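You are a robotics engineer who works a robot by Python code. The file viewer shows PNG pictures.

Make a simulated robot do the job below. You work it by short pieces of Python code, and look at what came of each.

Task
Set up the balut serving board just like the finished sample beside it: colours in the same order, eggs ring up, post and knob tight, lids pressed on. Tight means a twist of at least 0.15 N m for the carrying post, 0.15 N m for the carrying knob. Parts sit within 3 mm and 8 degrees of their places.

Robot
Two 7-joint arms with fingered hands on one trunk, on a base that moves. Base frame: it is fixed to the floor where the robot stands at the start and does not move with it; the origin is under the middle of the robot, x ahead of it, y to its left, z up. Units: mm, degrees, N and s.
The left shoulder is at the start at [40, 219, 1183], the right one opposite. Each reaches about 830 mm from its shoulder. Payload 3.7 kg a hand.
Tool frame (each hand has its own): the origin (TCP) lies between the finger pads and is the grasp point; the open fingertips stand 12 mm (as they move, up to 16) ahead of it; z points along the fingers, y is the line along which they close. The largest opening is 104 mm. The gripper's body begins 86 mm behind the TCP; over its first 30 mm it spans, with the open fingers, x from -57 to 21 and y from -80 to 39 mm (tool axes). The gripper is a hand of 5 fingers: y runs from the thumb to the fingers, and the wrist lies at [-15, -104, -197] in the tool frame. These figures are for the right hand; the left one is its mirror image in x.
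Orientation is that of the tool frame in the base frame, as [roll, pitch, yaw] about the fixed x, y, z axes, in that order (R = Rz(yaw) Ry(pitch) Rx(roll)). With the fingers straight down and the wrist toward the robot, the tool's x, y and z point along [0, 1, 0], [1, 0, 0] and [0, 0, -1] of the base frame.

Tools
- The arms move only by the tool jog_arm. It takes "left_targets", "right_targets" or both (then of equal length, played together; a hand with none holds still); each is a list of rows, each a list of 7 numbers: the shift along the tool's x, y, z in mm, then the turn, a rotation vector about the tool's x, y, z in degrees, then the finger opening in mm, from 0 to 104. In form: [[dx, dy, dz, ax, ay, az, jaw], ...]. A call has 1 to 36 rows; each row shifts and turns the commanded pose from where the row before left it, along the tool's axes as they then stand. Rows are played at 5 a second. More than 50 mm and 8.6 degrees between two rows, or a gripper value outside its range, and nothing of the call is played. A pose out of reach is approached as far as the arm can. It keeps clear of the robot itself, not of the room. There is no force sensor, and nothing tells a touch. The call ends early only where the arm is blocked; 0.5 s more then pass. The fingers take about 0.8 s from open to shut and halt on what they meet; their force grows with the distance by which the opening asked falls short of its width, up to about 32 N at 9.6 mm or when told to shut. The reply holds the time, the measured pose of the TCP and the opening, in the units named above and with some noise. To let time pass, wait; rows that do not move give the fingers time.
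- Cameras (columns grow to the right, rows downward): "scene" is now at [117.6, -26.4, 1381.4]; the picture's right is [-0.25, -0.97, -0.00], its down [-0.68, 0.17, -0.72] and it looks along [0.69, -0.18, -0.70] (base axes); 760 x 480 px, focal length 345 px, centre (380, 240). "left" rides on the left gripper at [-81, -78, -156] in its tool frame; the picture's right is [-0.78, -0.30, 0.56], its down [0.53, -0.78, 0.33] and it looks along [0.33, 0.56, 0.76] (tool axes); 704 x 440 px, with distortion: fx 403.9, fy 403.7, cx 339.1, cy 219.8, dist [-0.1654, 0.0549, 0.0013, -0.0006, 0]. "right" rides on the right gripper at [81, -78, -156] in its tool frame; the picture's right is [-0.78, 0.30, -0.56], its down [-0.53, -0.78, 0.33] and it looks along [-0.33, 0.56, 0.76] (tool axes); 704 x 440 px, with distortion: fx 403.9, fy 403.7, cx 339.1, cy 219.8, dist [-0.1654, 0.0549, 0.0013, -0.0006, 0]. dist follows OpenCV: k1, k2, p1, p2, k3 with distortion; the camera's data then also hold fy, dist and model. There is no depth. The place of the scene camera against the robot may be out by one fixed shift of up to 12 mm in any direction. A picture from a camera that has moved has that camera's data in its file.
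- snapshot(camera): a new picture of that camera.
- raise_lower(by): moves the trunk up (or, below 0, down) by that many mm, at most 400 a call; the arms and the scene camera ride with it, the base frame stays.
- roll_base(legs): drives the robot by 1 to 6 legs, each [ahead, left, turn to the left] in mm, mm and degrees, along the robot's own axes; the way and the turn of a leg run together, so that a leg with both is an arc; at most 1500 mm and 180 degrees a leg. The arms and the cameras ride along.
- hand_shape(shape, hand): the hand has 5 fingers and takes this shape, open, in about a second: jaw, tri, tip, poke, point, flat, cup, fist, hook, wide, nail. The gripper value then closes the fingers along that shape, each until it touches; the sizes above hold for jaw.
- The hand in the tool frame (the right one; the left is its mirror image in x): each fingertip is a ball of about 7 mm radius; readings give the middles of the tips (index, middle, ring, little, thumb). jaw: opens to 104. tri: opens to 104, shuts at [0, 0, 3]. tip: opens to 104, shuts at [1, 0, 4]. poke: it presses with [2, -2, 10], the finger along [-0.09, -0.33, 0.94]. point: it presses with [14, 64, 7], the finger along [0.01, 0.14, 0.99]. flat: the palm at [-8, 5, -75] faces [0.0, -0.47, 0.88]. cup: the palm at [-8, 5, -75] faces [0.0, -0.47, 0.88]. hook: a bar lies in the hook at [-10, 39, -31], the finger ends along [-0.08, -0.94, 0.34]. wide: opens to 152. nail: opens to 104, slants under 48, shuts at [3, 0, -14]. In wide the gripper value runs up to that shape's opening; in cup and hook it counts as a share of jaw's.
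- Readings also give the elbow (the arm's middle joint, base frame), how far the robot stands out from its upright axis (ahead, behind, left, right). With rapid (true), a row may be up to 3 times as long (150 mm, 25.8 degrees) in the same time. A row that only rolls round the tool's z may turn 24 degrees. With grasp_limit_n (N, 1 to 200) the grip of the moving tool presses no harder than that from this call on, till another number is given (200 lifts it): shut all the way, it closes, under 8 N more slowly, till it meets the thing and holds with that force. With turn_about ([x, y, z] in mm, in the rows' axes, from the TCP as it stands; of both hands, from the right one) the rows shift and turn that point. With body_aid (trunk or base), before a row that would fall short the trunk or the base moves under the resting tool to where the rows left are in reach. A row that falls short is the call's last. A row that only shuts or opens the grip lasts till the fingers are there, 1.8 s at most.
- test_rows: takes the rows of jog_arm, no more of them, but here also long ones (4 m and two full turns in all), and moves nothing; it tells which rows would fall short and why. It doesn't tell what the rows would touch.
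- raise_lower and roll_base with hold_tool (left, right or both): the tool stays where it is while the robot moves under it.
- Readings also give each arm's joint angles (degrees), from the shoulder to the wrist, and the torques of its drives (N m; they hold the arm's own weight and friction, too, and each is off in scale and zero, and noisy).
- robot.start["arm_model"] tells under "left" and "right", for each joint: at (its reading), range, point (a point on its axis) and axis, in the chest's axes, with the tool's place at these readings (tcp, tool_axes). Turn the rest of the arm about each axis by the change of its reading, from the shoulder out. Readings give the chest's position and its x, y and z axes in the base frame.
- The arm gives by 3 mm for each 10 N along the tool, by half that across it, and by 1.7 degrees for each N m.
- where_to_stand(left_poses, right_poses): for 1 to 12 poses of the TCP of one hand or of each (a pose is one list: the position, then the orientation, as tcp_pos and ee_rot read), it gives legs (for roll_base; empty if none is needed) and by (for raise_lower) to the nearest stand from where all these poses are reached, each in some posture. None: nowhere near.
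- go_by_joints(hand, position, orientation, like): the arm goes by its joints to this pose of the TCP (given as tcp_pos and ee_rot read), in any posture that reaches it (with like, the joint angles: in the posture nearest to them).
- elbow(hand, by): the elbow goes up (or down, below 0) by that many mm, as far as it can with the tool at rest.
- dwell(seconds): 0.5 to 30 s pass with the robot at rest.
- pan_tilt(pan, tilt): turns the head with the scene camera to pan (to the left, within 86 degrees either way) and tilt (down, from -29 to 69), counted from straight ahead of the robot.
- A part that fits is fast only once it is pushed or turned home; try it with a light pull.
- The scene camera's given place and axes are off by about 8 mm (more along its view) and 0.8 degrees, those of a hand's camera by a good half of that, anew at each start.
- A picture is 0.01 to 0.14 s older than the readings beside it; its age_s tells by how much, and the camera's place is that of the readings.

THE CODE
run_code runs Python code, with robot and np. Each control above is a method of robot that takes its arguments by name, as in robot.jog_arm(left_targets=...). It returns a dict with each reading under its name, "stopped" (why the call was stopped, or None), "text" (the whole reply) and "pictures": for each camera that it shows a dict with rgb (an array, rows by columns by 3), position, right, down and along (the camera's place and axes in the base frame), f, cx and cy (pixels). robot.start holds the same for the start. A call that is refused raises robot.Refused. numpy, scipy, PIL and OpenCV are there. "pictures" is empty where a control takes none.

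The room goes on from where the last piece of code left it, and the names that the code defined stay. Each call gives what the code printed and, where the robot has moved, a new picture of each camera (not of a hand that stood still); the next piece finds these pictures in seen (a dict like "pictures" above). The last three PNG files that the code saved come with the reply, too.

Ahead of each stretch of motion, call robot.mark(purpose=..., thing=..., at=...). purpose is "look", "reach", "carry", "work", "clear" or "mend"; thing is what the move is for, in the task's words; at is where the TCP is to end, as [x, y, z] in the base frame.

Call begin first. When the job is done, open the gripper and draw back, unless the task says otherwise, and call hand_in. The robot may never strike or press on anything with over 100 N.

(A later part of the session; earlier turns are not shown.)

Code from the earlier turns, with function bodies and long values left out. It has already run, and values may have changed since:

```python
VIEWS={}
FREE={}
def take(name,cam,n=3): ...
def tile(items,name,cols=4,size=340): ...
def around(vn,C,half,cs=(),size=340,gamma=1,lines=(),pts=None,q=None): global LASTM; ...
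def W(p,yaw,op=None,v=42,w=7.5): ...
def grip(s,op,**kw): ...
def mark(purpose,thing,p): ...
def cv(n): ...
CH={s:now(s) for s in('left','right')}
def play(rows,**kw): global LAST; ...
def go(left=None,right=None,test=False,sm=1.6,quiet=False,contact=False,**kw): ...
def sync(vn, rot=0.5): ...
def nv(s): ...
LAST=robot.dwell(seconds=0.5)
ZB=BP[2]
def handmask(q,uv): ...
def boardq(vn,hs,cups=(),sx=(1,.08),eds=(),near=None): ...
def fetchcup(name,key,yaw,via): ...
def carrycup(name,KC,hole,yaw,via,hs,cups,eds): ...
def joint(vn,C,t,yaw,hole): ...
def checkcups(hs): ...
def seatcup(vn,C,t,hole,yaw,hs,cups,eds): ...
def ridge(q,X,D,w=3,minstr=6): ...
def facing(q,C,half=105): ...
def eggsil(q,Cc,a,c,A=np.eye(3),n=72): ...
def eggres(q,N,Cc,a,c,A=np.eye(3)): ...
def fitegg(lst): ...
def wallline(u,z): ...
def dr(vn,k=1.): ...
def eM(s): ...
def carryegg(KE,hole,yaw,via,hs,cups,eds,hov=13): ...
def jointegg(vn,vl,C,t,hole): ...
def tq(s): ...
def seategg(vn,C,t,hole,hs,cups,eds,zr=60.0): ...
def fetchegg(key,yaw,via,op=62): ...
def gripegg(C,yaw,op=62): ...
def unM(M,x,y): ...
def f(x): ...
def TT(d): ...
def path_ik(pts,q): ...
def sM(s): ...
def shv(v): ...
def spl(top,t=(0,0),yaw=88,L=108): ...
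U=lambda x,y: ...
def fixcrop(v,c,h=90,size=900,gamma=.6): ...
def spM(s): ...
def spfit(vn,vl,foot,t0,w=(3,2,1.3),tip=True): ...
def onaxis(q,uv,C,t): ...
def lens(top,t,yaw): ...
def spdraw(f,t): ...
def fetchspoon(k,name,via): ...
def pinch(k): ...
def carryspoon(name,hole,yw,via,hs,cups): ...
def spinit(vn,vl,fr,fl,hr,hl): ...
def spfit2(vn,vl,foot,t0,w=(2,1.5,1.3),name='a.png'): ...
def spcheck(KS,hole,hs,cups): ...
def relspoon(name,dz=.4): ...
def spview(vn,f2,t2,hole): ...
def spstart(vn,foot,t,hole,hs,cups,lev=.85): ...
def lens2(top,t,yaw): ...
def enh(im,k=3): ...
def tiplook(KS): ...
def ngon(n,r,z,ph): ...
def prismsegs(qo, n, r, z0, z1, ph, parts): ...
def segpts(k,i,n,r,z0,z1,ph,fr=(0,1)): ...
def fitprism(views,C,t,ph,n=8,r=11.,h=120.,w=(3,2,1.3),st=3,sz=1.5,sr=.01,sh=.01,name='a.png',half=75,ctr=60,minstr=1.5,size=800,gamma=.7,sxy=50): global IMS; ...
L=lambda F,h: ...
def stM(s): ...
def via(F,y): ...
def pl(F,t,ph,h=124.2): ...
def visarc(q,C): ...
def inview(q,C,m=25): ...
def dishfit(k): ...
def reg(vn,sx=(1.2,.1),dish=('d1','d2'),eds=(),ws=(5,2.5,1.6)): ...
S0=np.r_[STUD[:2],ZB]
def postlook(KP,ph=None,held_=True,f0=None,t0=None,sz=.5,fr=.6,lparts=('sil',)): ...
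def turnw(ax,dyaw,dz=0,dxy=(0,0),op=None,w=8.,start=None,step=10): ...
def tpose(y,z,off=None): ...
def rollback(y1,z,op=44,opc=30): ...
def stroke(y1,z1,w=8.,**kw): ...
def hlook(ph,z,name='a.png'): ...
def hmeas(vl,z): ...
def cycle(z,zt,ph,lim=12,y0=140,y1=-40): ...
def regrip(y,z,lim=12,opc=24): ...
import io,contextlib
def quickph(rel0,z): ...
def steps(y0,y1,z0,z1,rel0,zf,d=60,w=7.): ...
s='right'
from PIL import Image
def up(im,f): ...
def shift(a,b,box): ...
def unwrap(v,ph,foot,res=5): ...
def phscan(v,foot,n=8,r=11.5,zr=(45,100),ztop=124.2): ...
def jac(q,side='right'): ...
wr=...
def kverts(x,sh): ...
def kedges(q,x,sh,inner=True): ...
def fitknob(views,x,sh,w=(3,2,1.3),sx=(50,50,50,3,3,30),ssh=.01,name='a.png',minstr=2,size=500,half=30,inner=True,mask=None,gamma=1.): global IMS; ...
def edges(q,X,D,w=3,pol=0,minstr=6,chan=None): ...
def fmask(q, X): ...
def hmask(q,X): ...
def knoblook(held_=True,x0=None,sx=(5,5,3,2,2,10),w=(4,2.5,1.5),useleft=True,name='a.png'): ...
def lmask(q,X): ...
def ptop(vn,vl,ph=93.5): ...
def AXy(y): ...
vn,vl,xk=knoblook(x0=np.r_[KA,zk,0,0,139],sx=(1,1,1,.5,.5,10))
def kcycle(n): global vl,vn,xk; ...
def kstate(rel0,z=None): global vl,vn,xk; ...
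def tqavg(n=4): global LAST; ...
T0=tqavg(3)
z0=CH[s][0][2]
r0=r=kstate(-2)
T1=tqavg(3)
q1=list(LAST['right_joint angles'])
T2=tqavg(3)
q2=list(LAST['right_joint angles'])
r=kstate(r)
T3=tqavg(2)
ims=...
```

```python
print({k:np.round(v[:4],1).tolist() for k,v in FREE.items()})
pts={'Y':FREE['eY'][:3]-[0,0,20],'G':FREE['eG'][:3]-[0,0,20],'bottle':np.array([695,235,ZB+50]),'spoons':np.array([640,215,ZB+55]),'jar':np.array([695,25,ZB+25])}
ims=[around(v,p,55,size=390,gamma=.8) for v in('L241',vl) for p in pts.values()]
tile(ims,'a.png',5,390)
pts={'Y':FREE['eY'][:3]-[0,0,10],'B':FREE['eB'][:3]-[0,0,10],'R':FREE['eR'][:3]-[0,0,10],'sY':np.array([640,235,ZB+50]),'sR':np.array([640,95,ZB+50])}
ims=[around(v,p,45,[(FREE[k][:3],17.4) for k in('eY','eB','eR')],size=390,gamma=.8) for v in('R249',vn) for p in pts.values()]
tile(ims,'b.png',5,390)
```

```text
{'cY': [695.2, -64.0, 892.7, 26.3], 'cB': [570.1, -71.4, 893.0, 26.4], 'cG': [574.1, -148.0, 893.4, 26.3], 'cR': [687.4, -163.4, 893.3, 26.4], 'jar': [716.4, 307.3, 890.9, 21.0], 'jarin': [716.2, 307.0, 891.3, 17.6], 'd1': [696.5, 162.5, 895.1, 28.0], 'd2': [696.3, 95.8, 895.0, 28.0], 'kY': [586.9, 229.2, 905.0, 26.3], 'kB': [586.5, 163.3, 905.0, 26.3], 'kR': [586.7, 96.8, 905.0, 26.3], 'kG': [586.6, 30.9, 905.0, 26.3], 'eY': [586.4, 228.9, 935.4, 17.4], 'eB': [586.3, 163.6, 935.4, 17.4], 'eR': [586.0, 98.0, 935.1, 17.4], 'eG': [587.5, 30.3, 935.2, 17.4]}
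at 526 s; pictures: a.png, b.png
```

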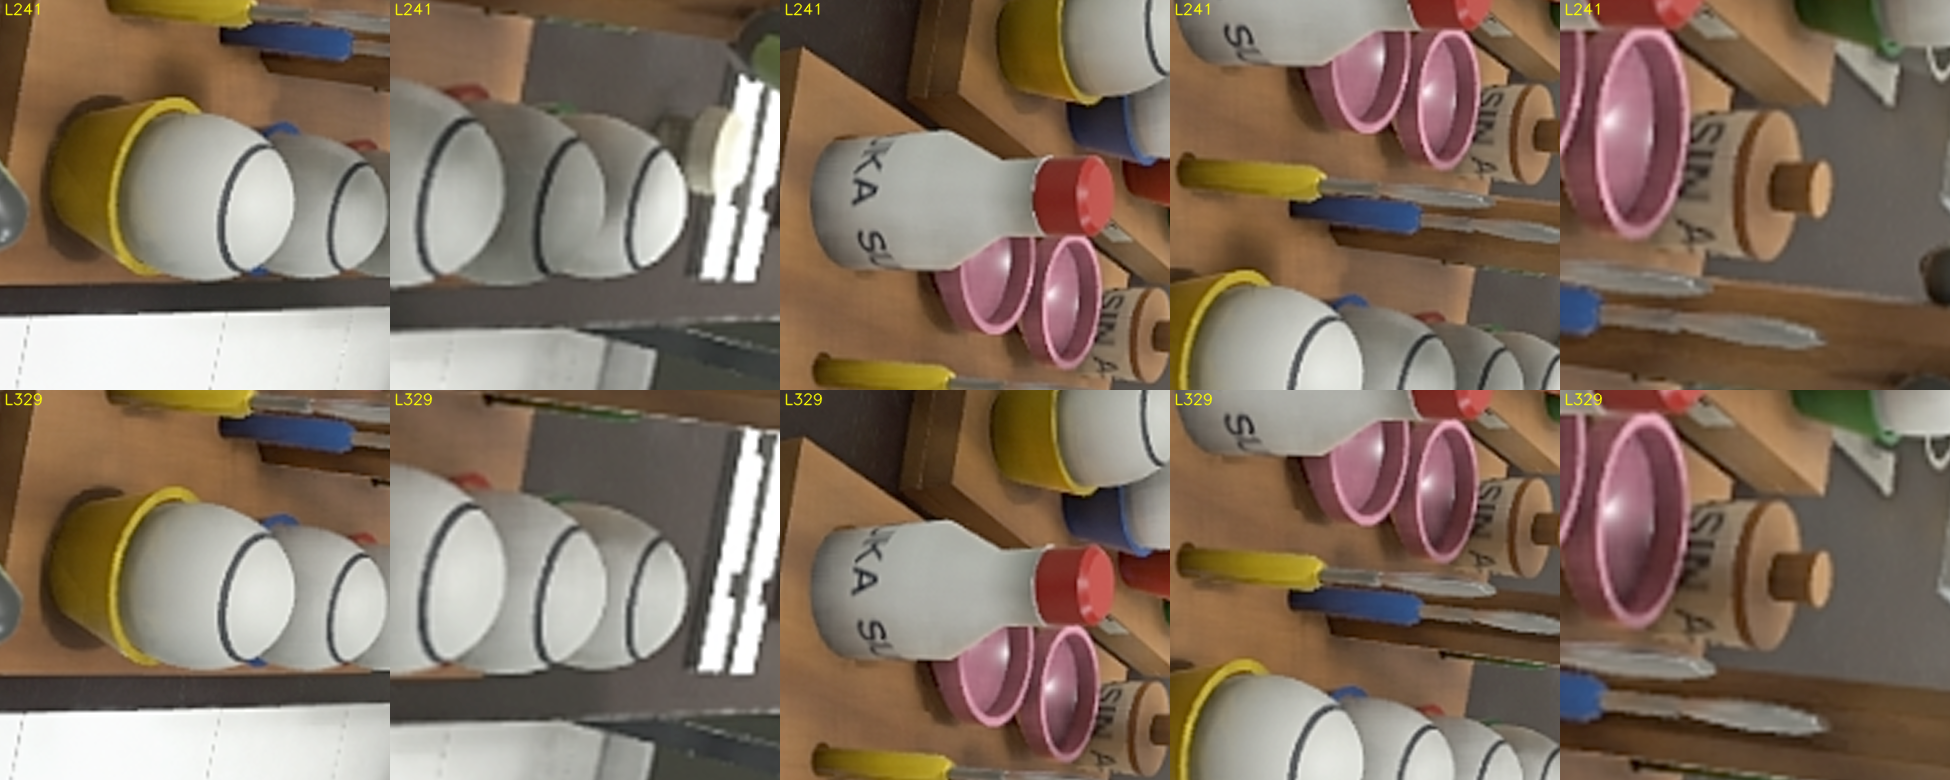

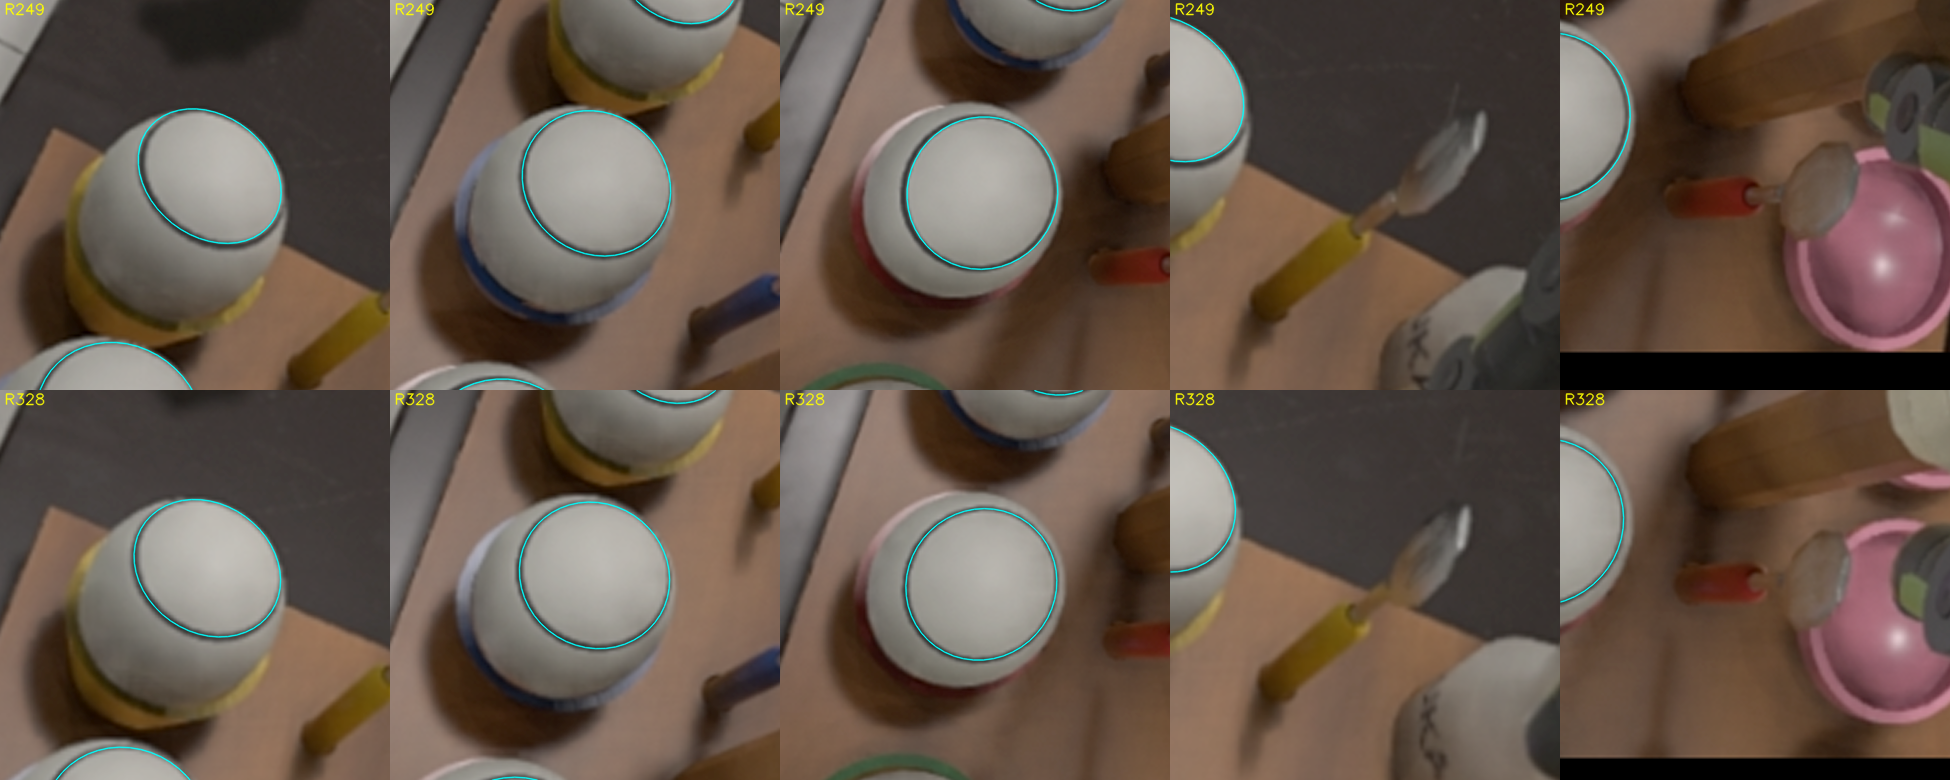

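```python
p0,R0_=CH['right']; pL,RL=CH['left']
pe=np.array([585,-140,1075.])
mark('clear','carrying knob',pe)
wr_=[W(p0+[0,0,48],R0_,58,v=24),W([630,70,1085],74,60),W(pe,62,60)]
wl_=[W(pL+[-25,45,35],RL,50,v=12)]
go(left=wl_,right=wr_,test=True)
go(left=wl_,right=wr_)
take('Sf','scene',5)
Image.fromarray(up(VIEWS['Sf']['rgb'][175:440,140:400],6)).save('a.png')
vn=nv('right'); take(vn,'right',4); vl=nv('left'); take(vl,'left',4)
Image.fromarray(up(VIEWS[vl]['rgb'],2.4)).save('b.png')
```

```text
11 rows every row is in reach
left fingertips at the last pose, as now bent (base frame): [[621.0, 280.0, 984.0], [611.0, 287.0, 973.0], [608.0, 354.0, 988.0], [604.0, 364.0, 982.0], [585.0, 297.0, 1014.0]]
right fingertips at the last pose, as now bent (base frame): [[560.0, -219.0, 1070.0], [574.0, -230.0, 1071.0], [561.0, -271.0, 1131.0], [569.0, -280.0, 1137.0], [524.0, -277.0, 1072.0]]
left cmd [538.3 401.5 997.1] yaw -12.0 | cam-cmd [-1.3 -0.5  0.3] read-cmd [ 0.2 -0.3 -0.4] rot [-0.21, -0.02, 0.11] | open 48.9 q [36, 89, -61, 83, -23, 74, -162] elb [250.0, 556.0, 1201.0]
right cmd [ 585. -140. 1075.] yaw 62.0 | cam-cmd [-3.4 -3.2  0.6] read-cmd [-2.7 -4.6 -0.6] rot [-0.29, -0.03, -0.15] | open 58.5 q [90, 66, -78, 124, 99, -64, -3] elb [380.0, -479.0, 1218.0]
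at 529 s; pictures: scene, right, left, a.png, b.png
```

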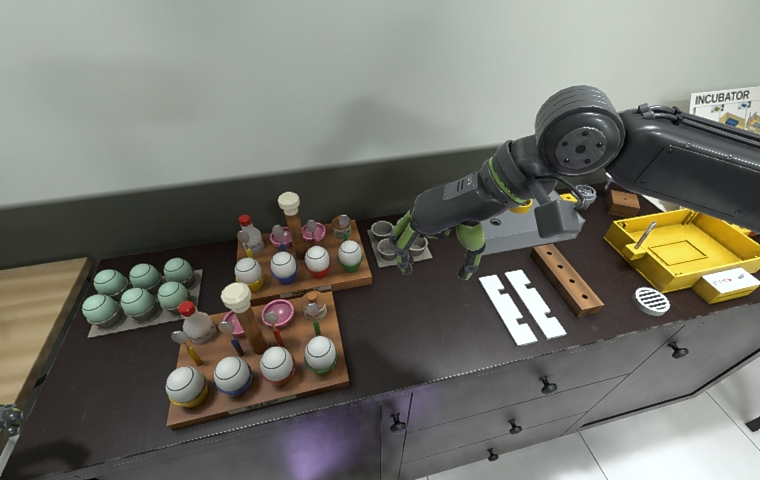

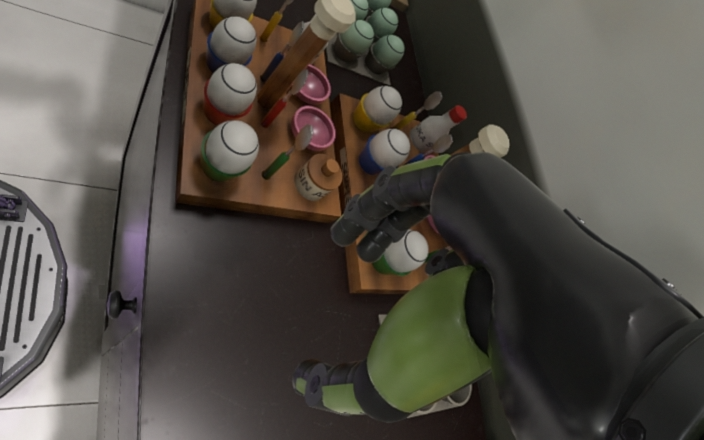

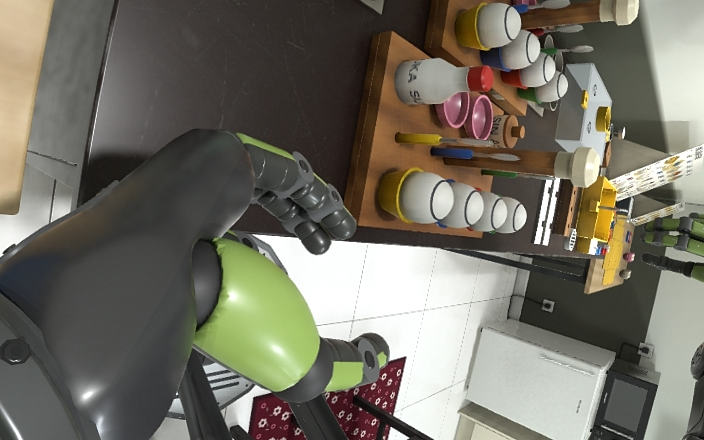

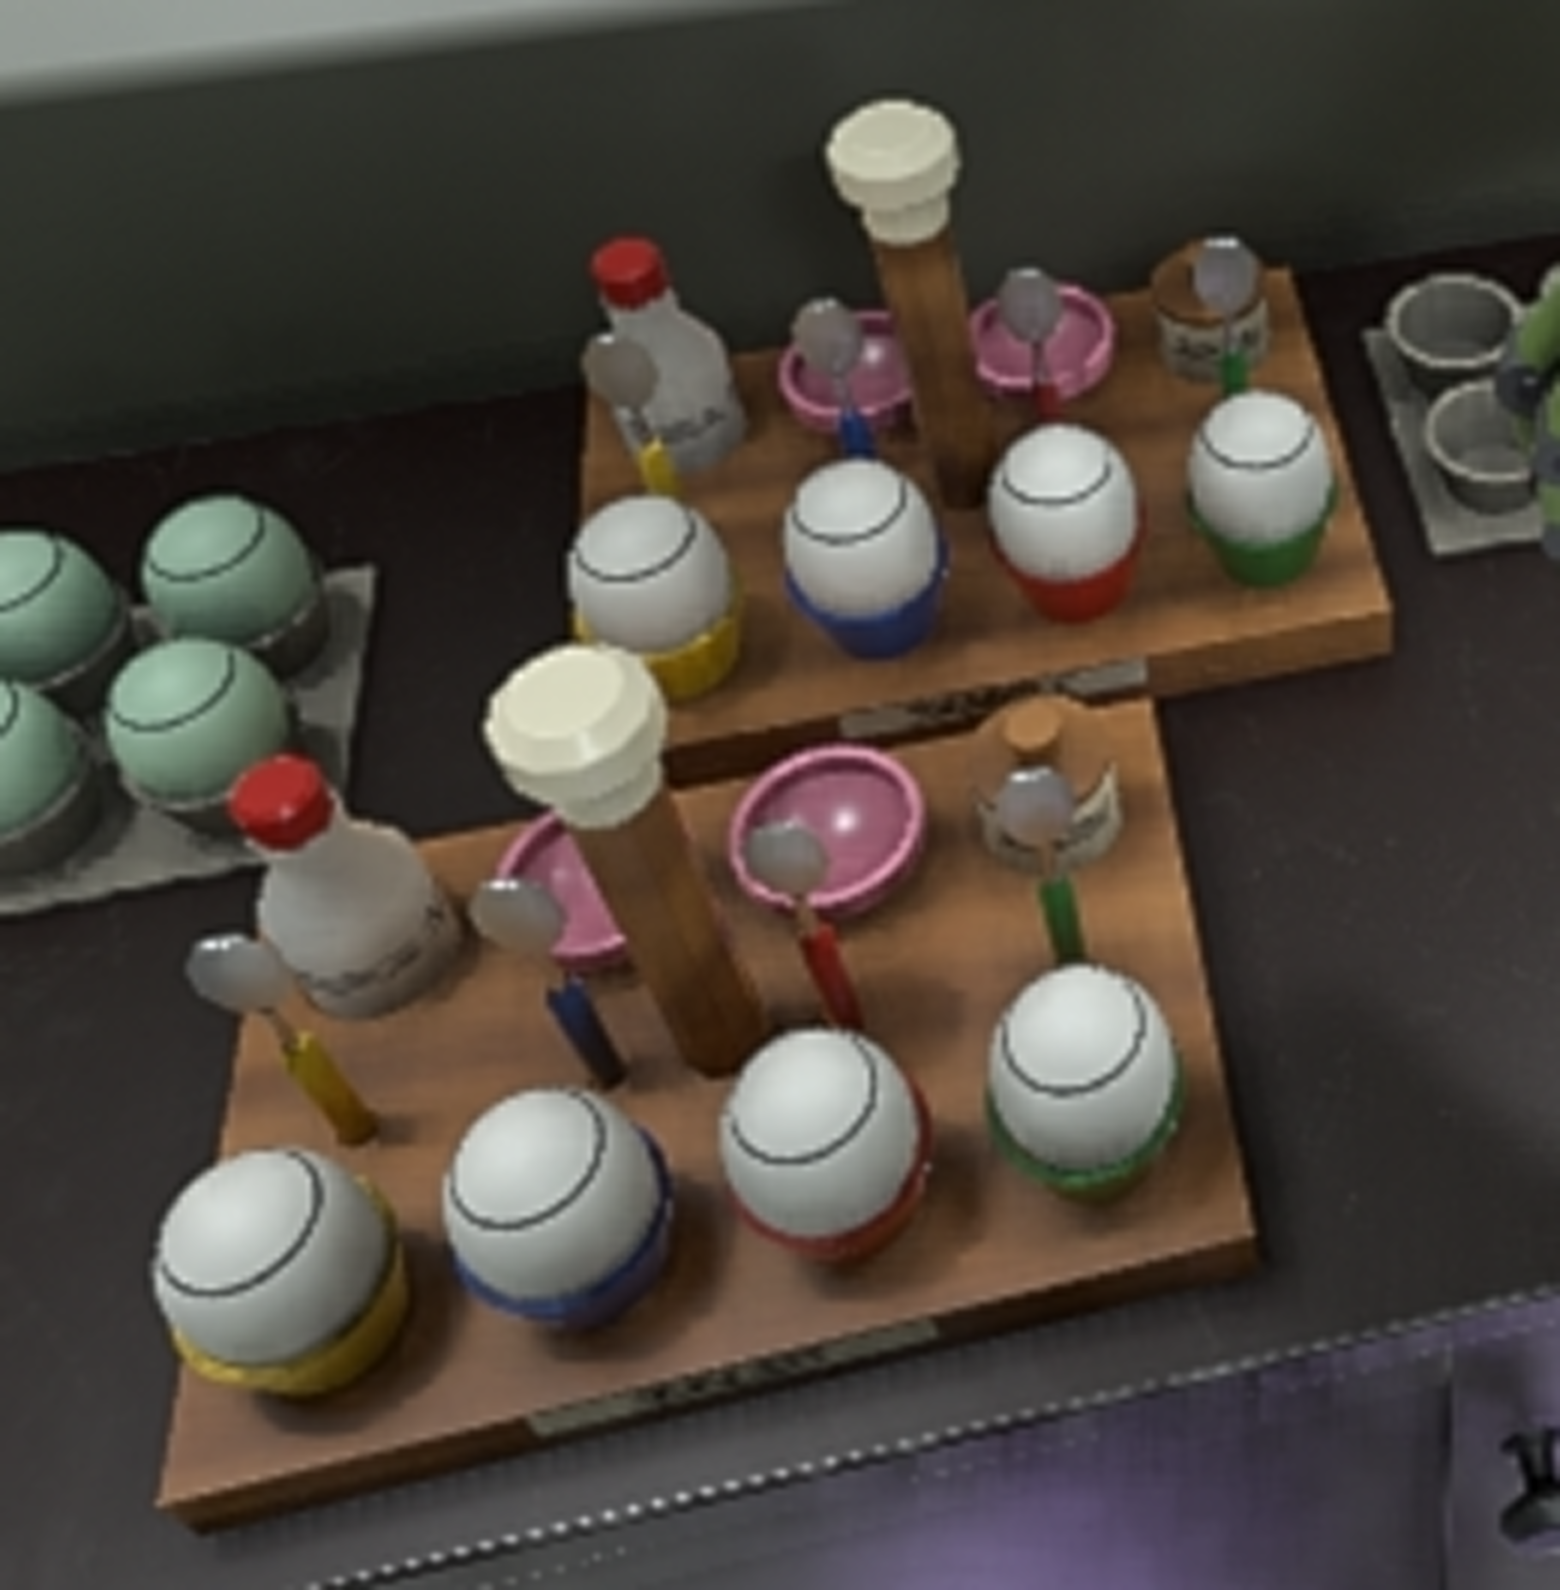

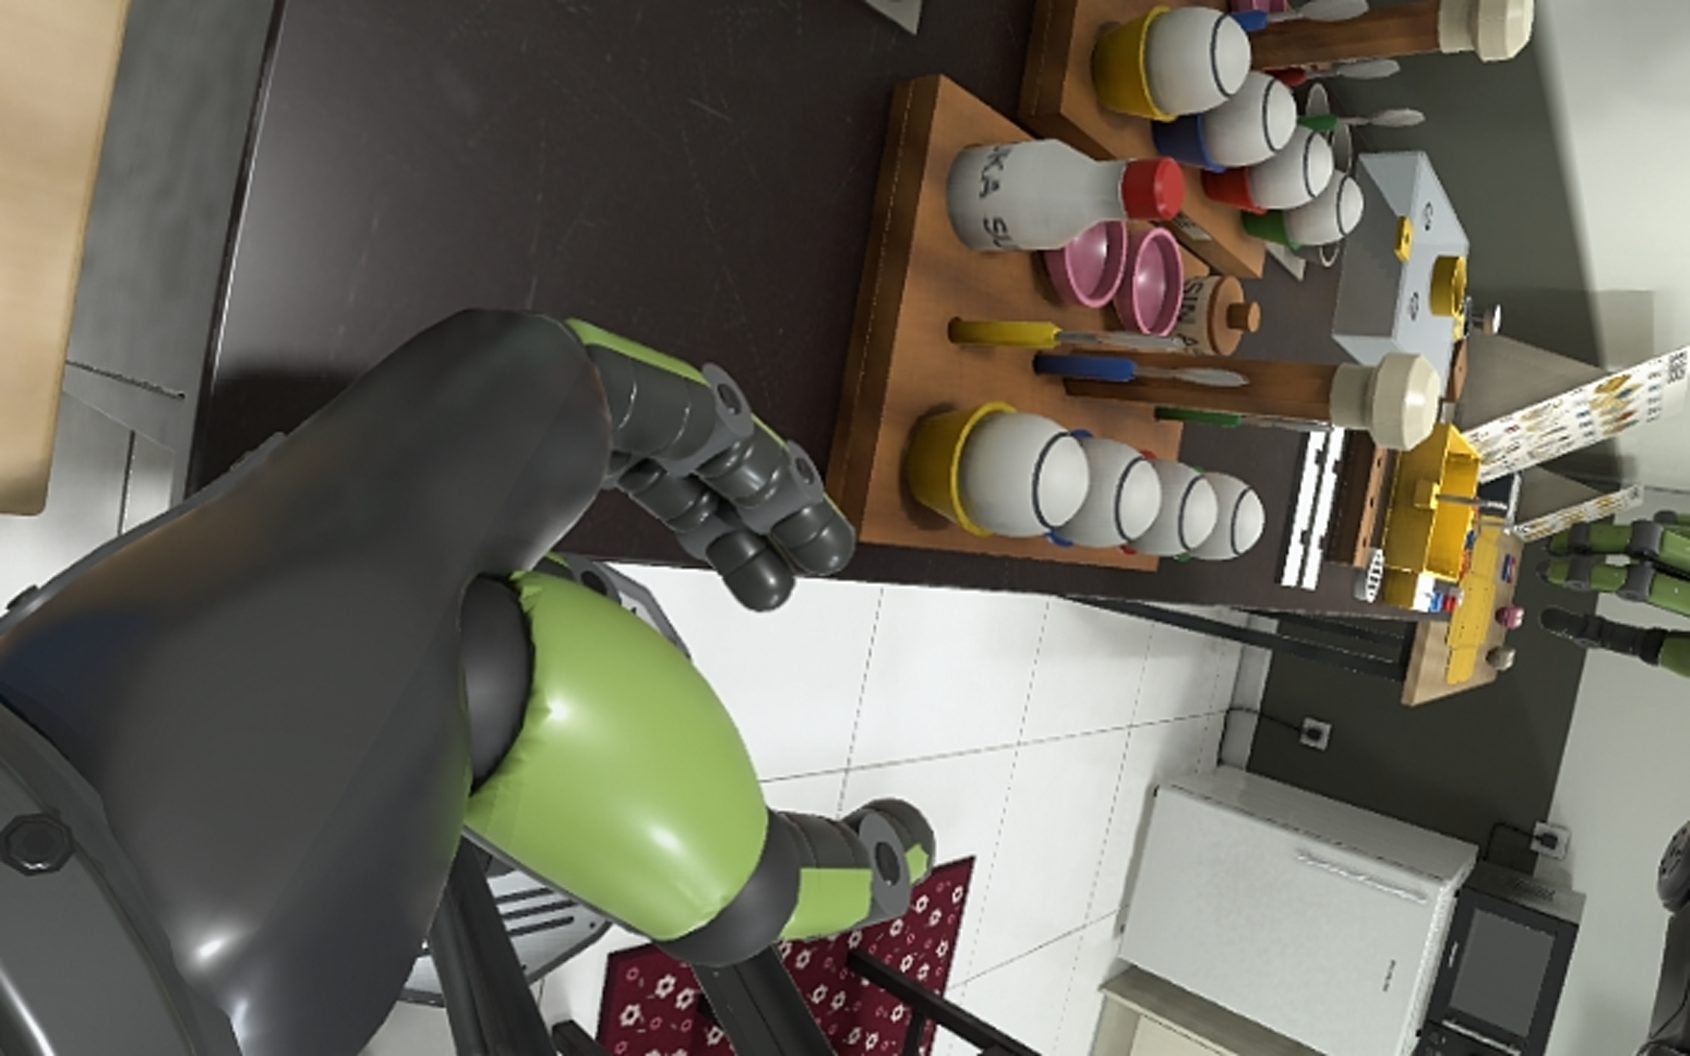

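Request:
hand_in()

```text
Handed in.
```

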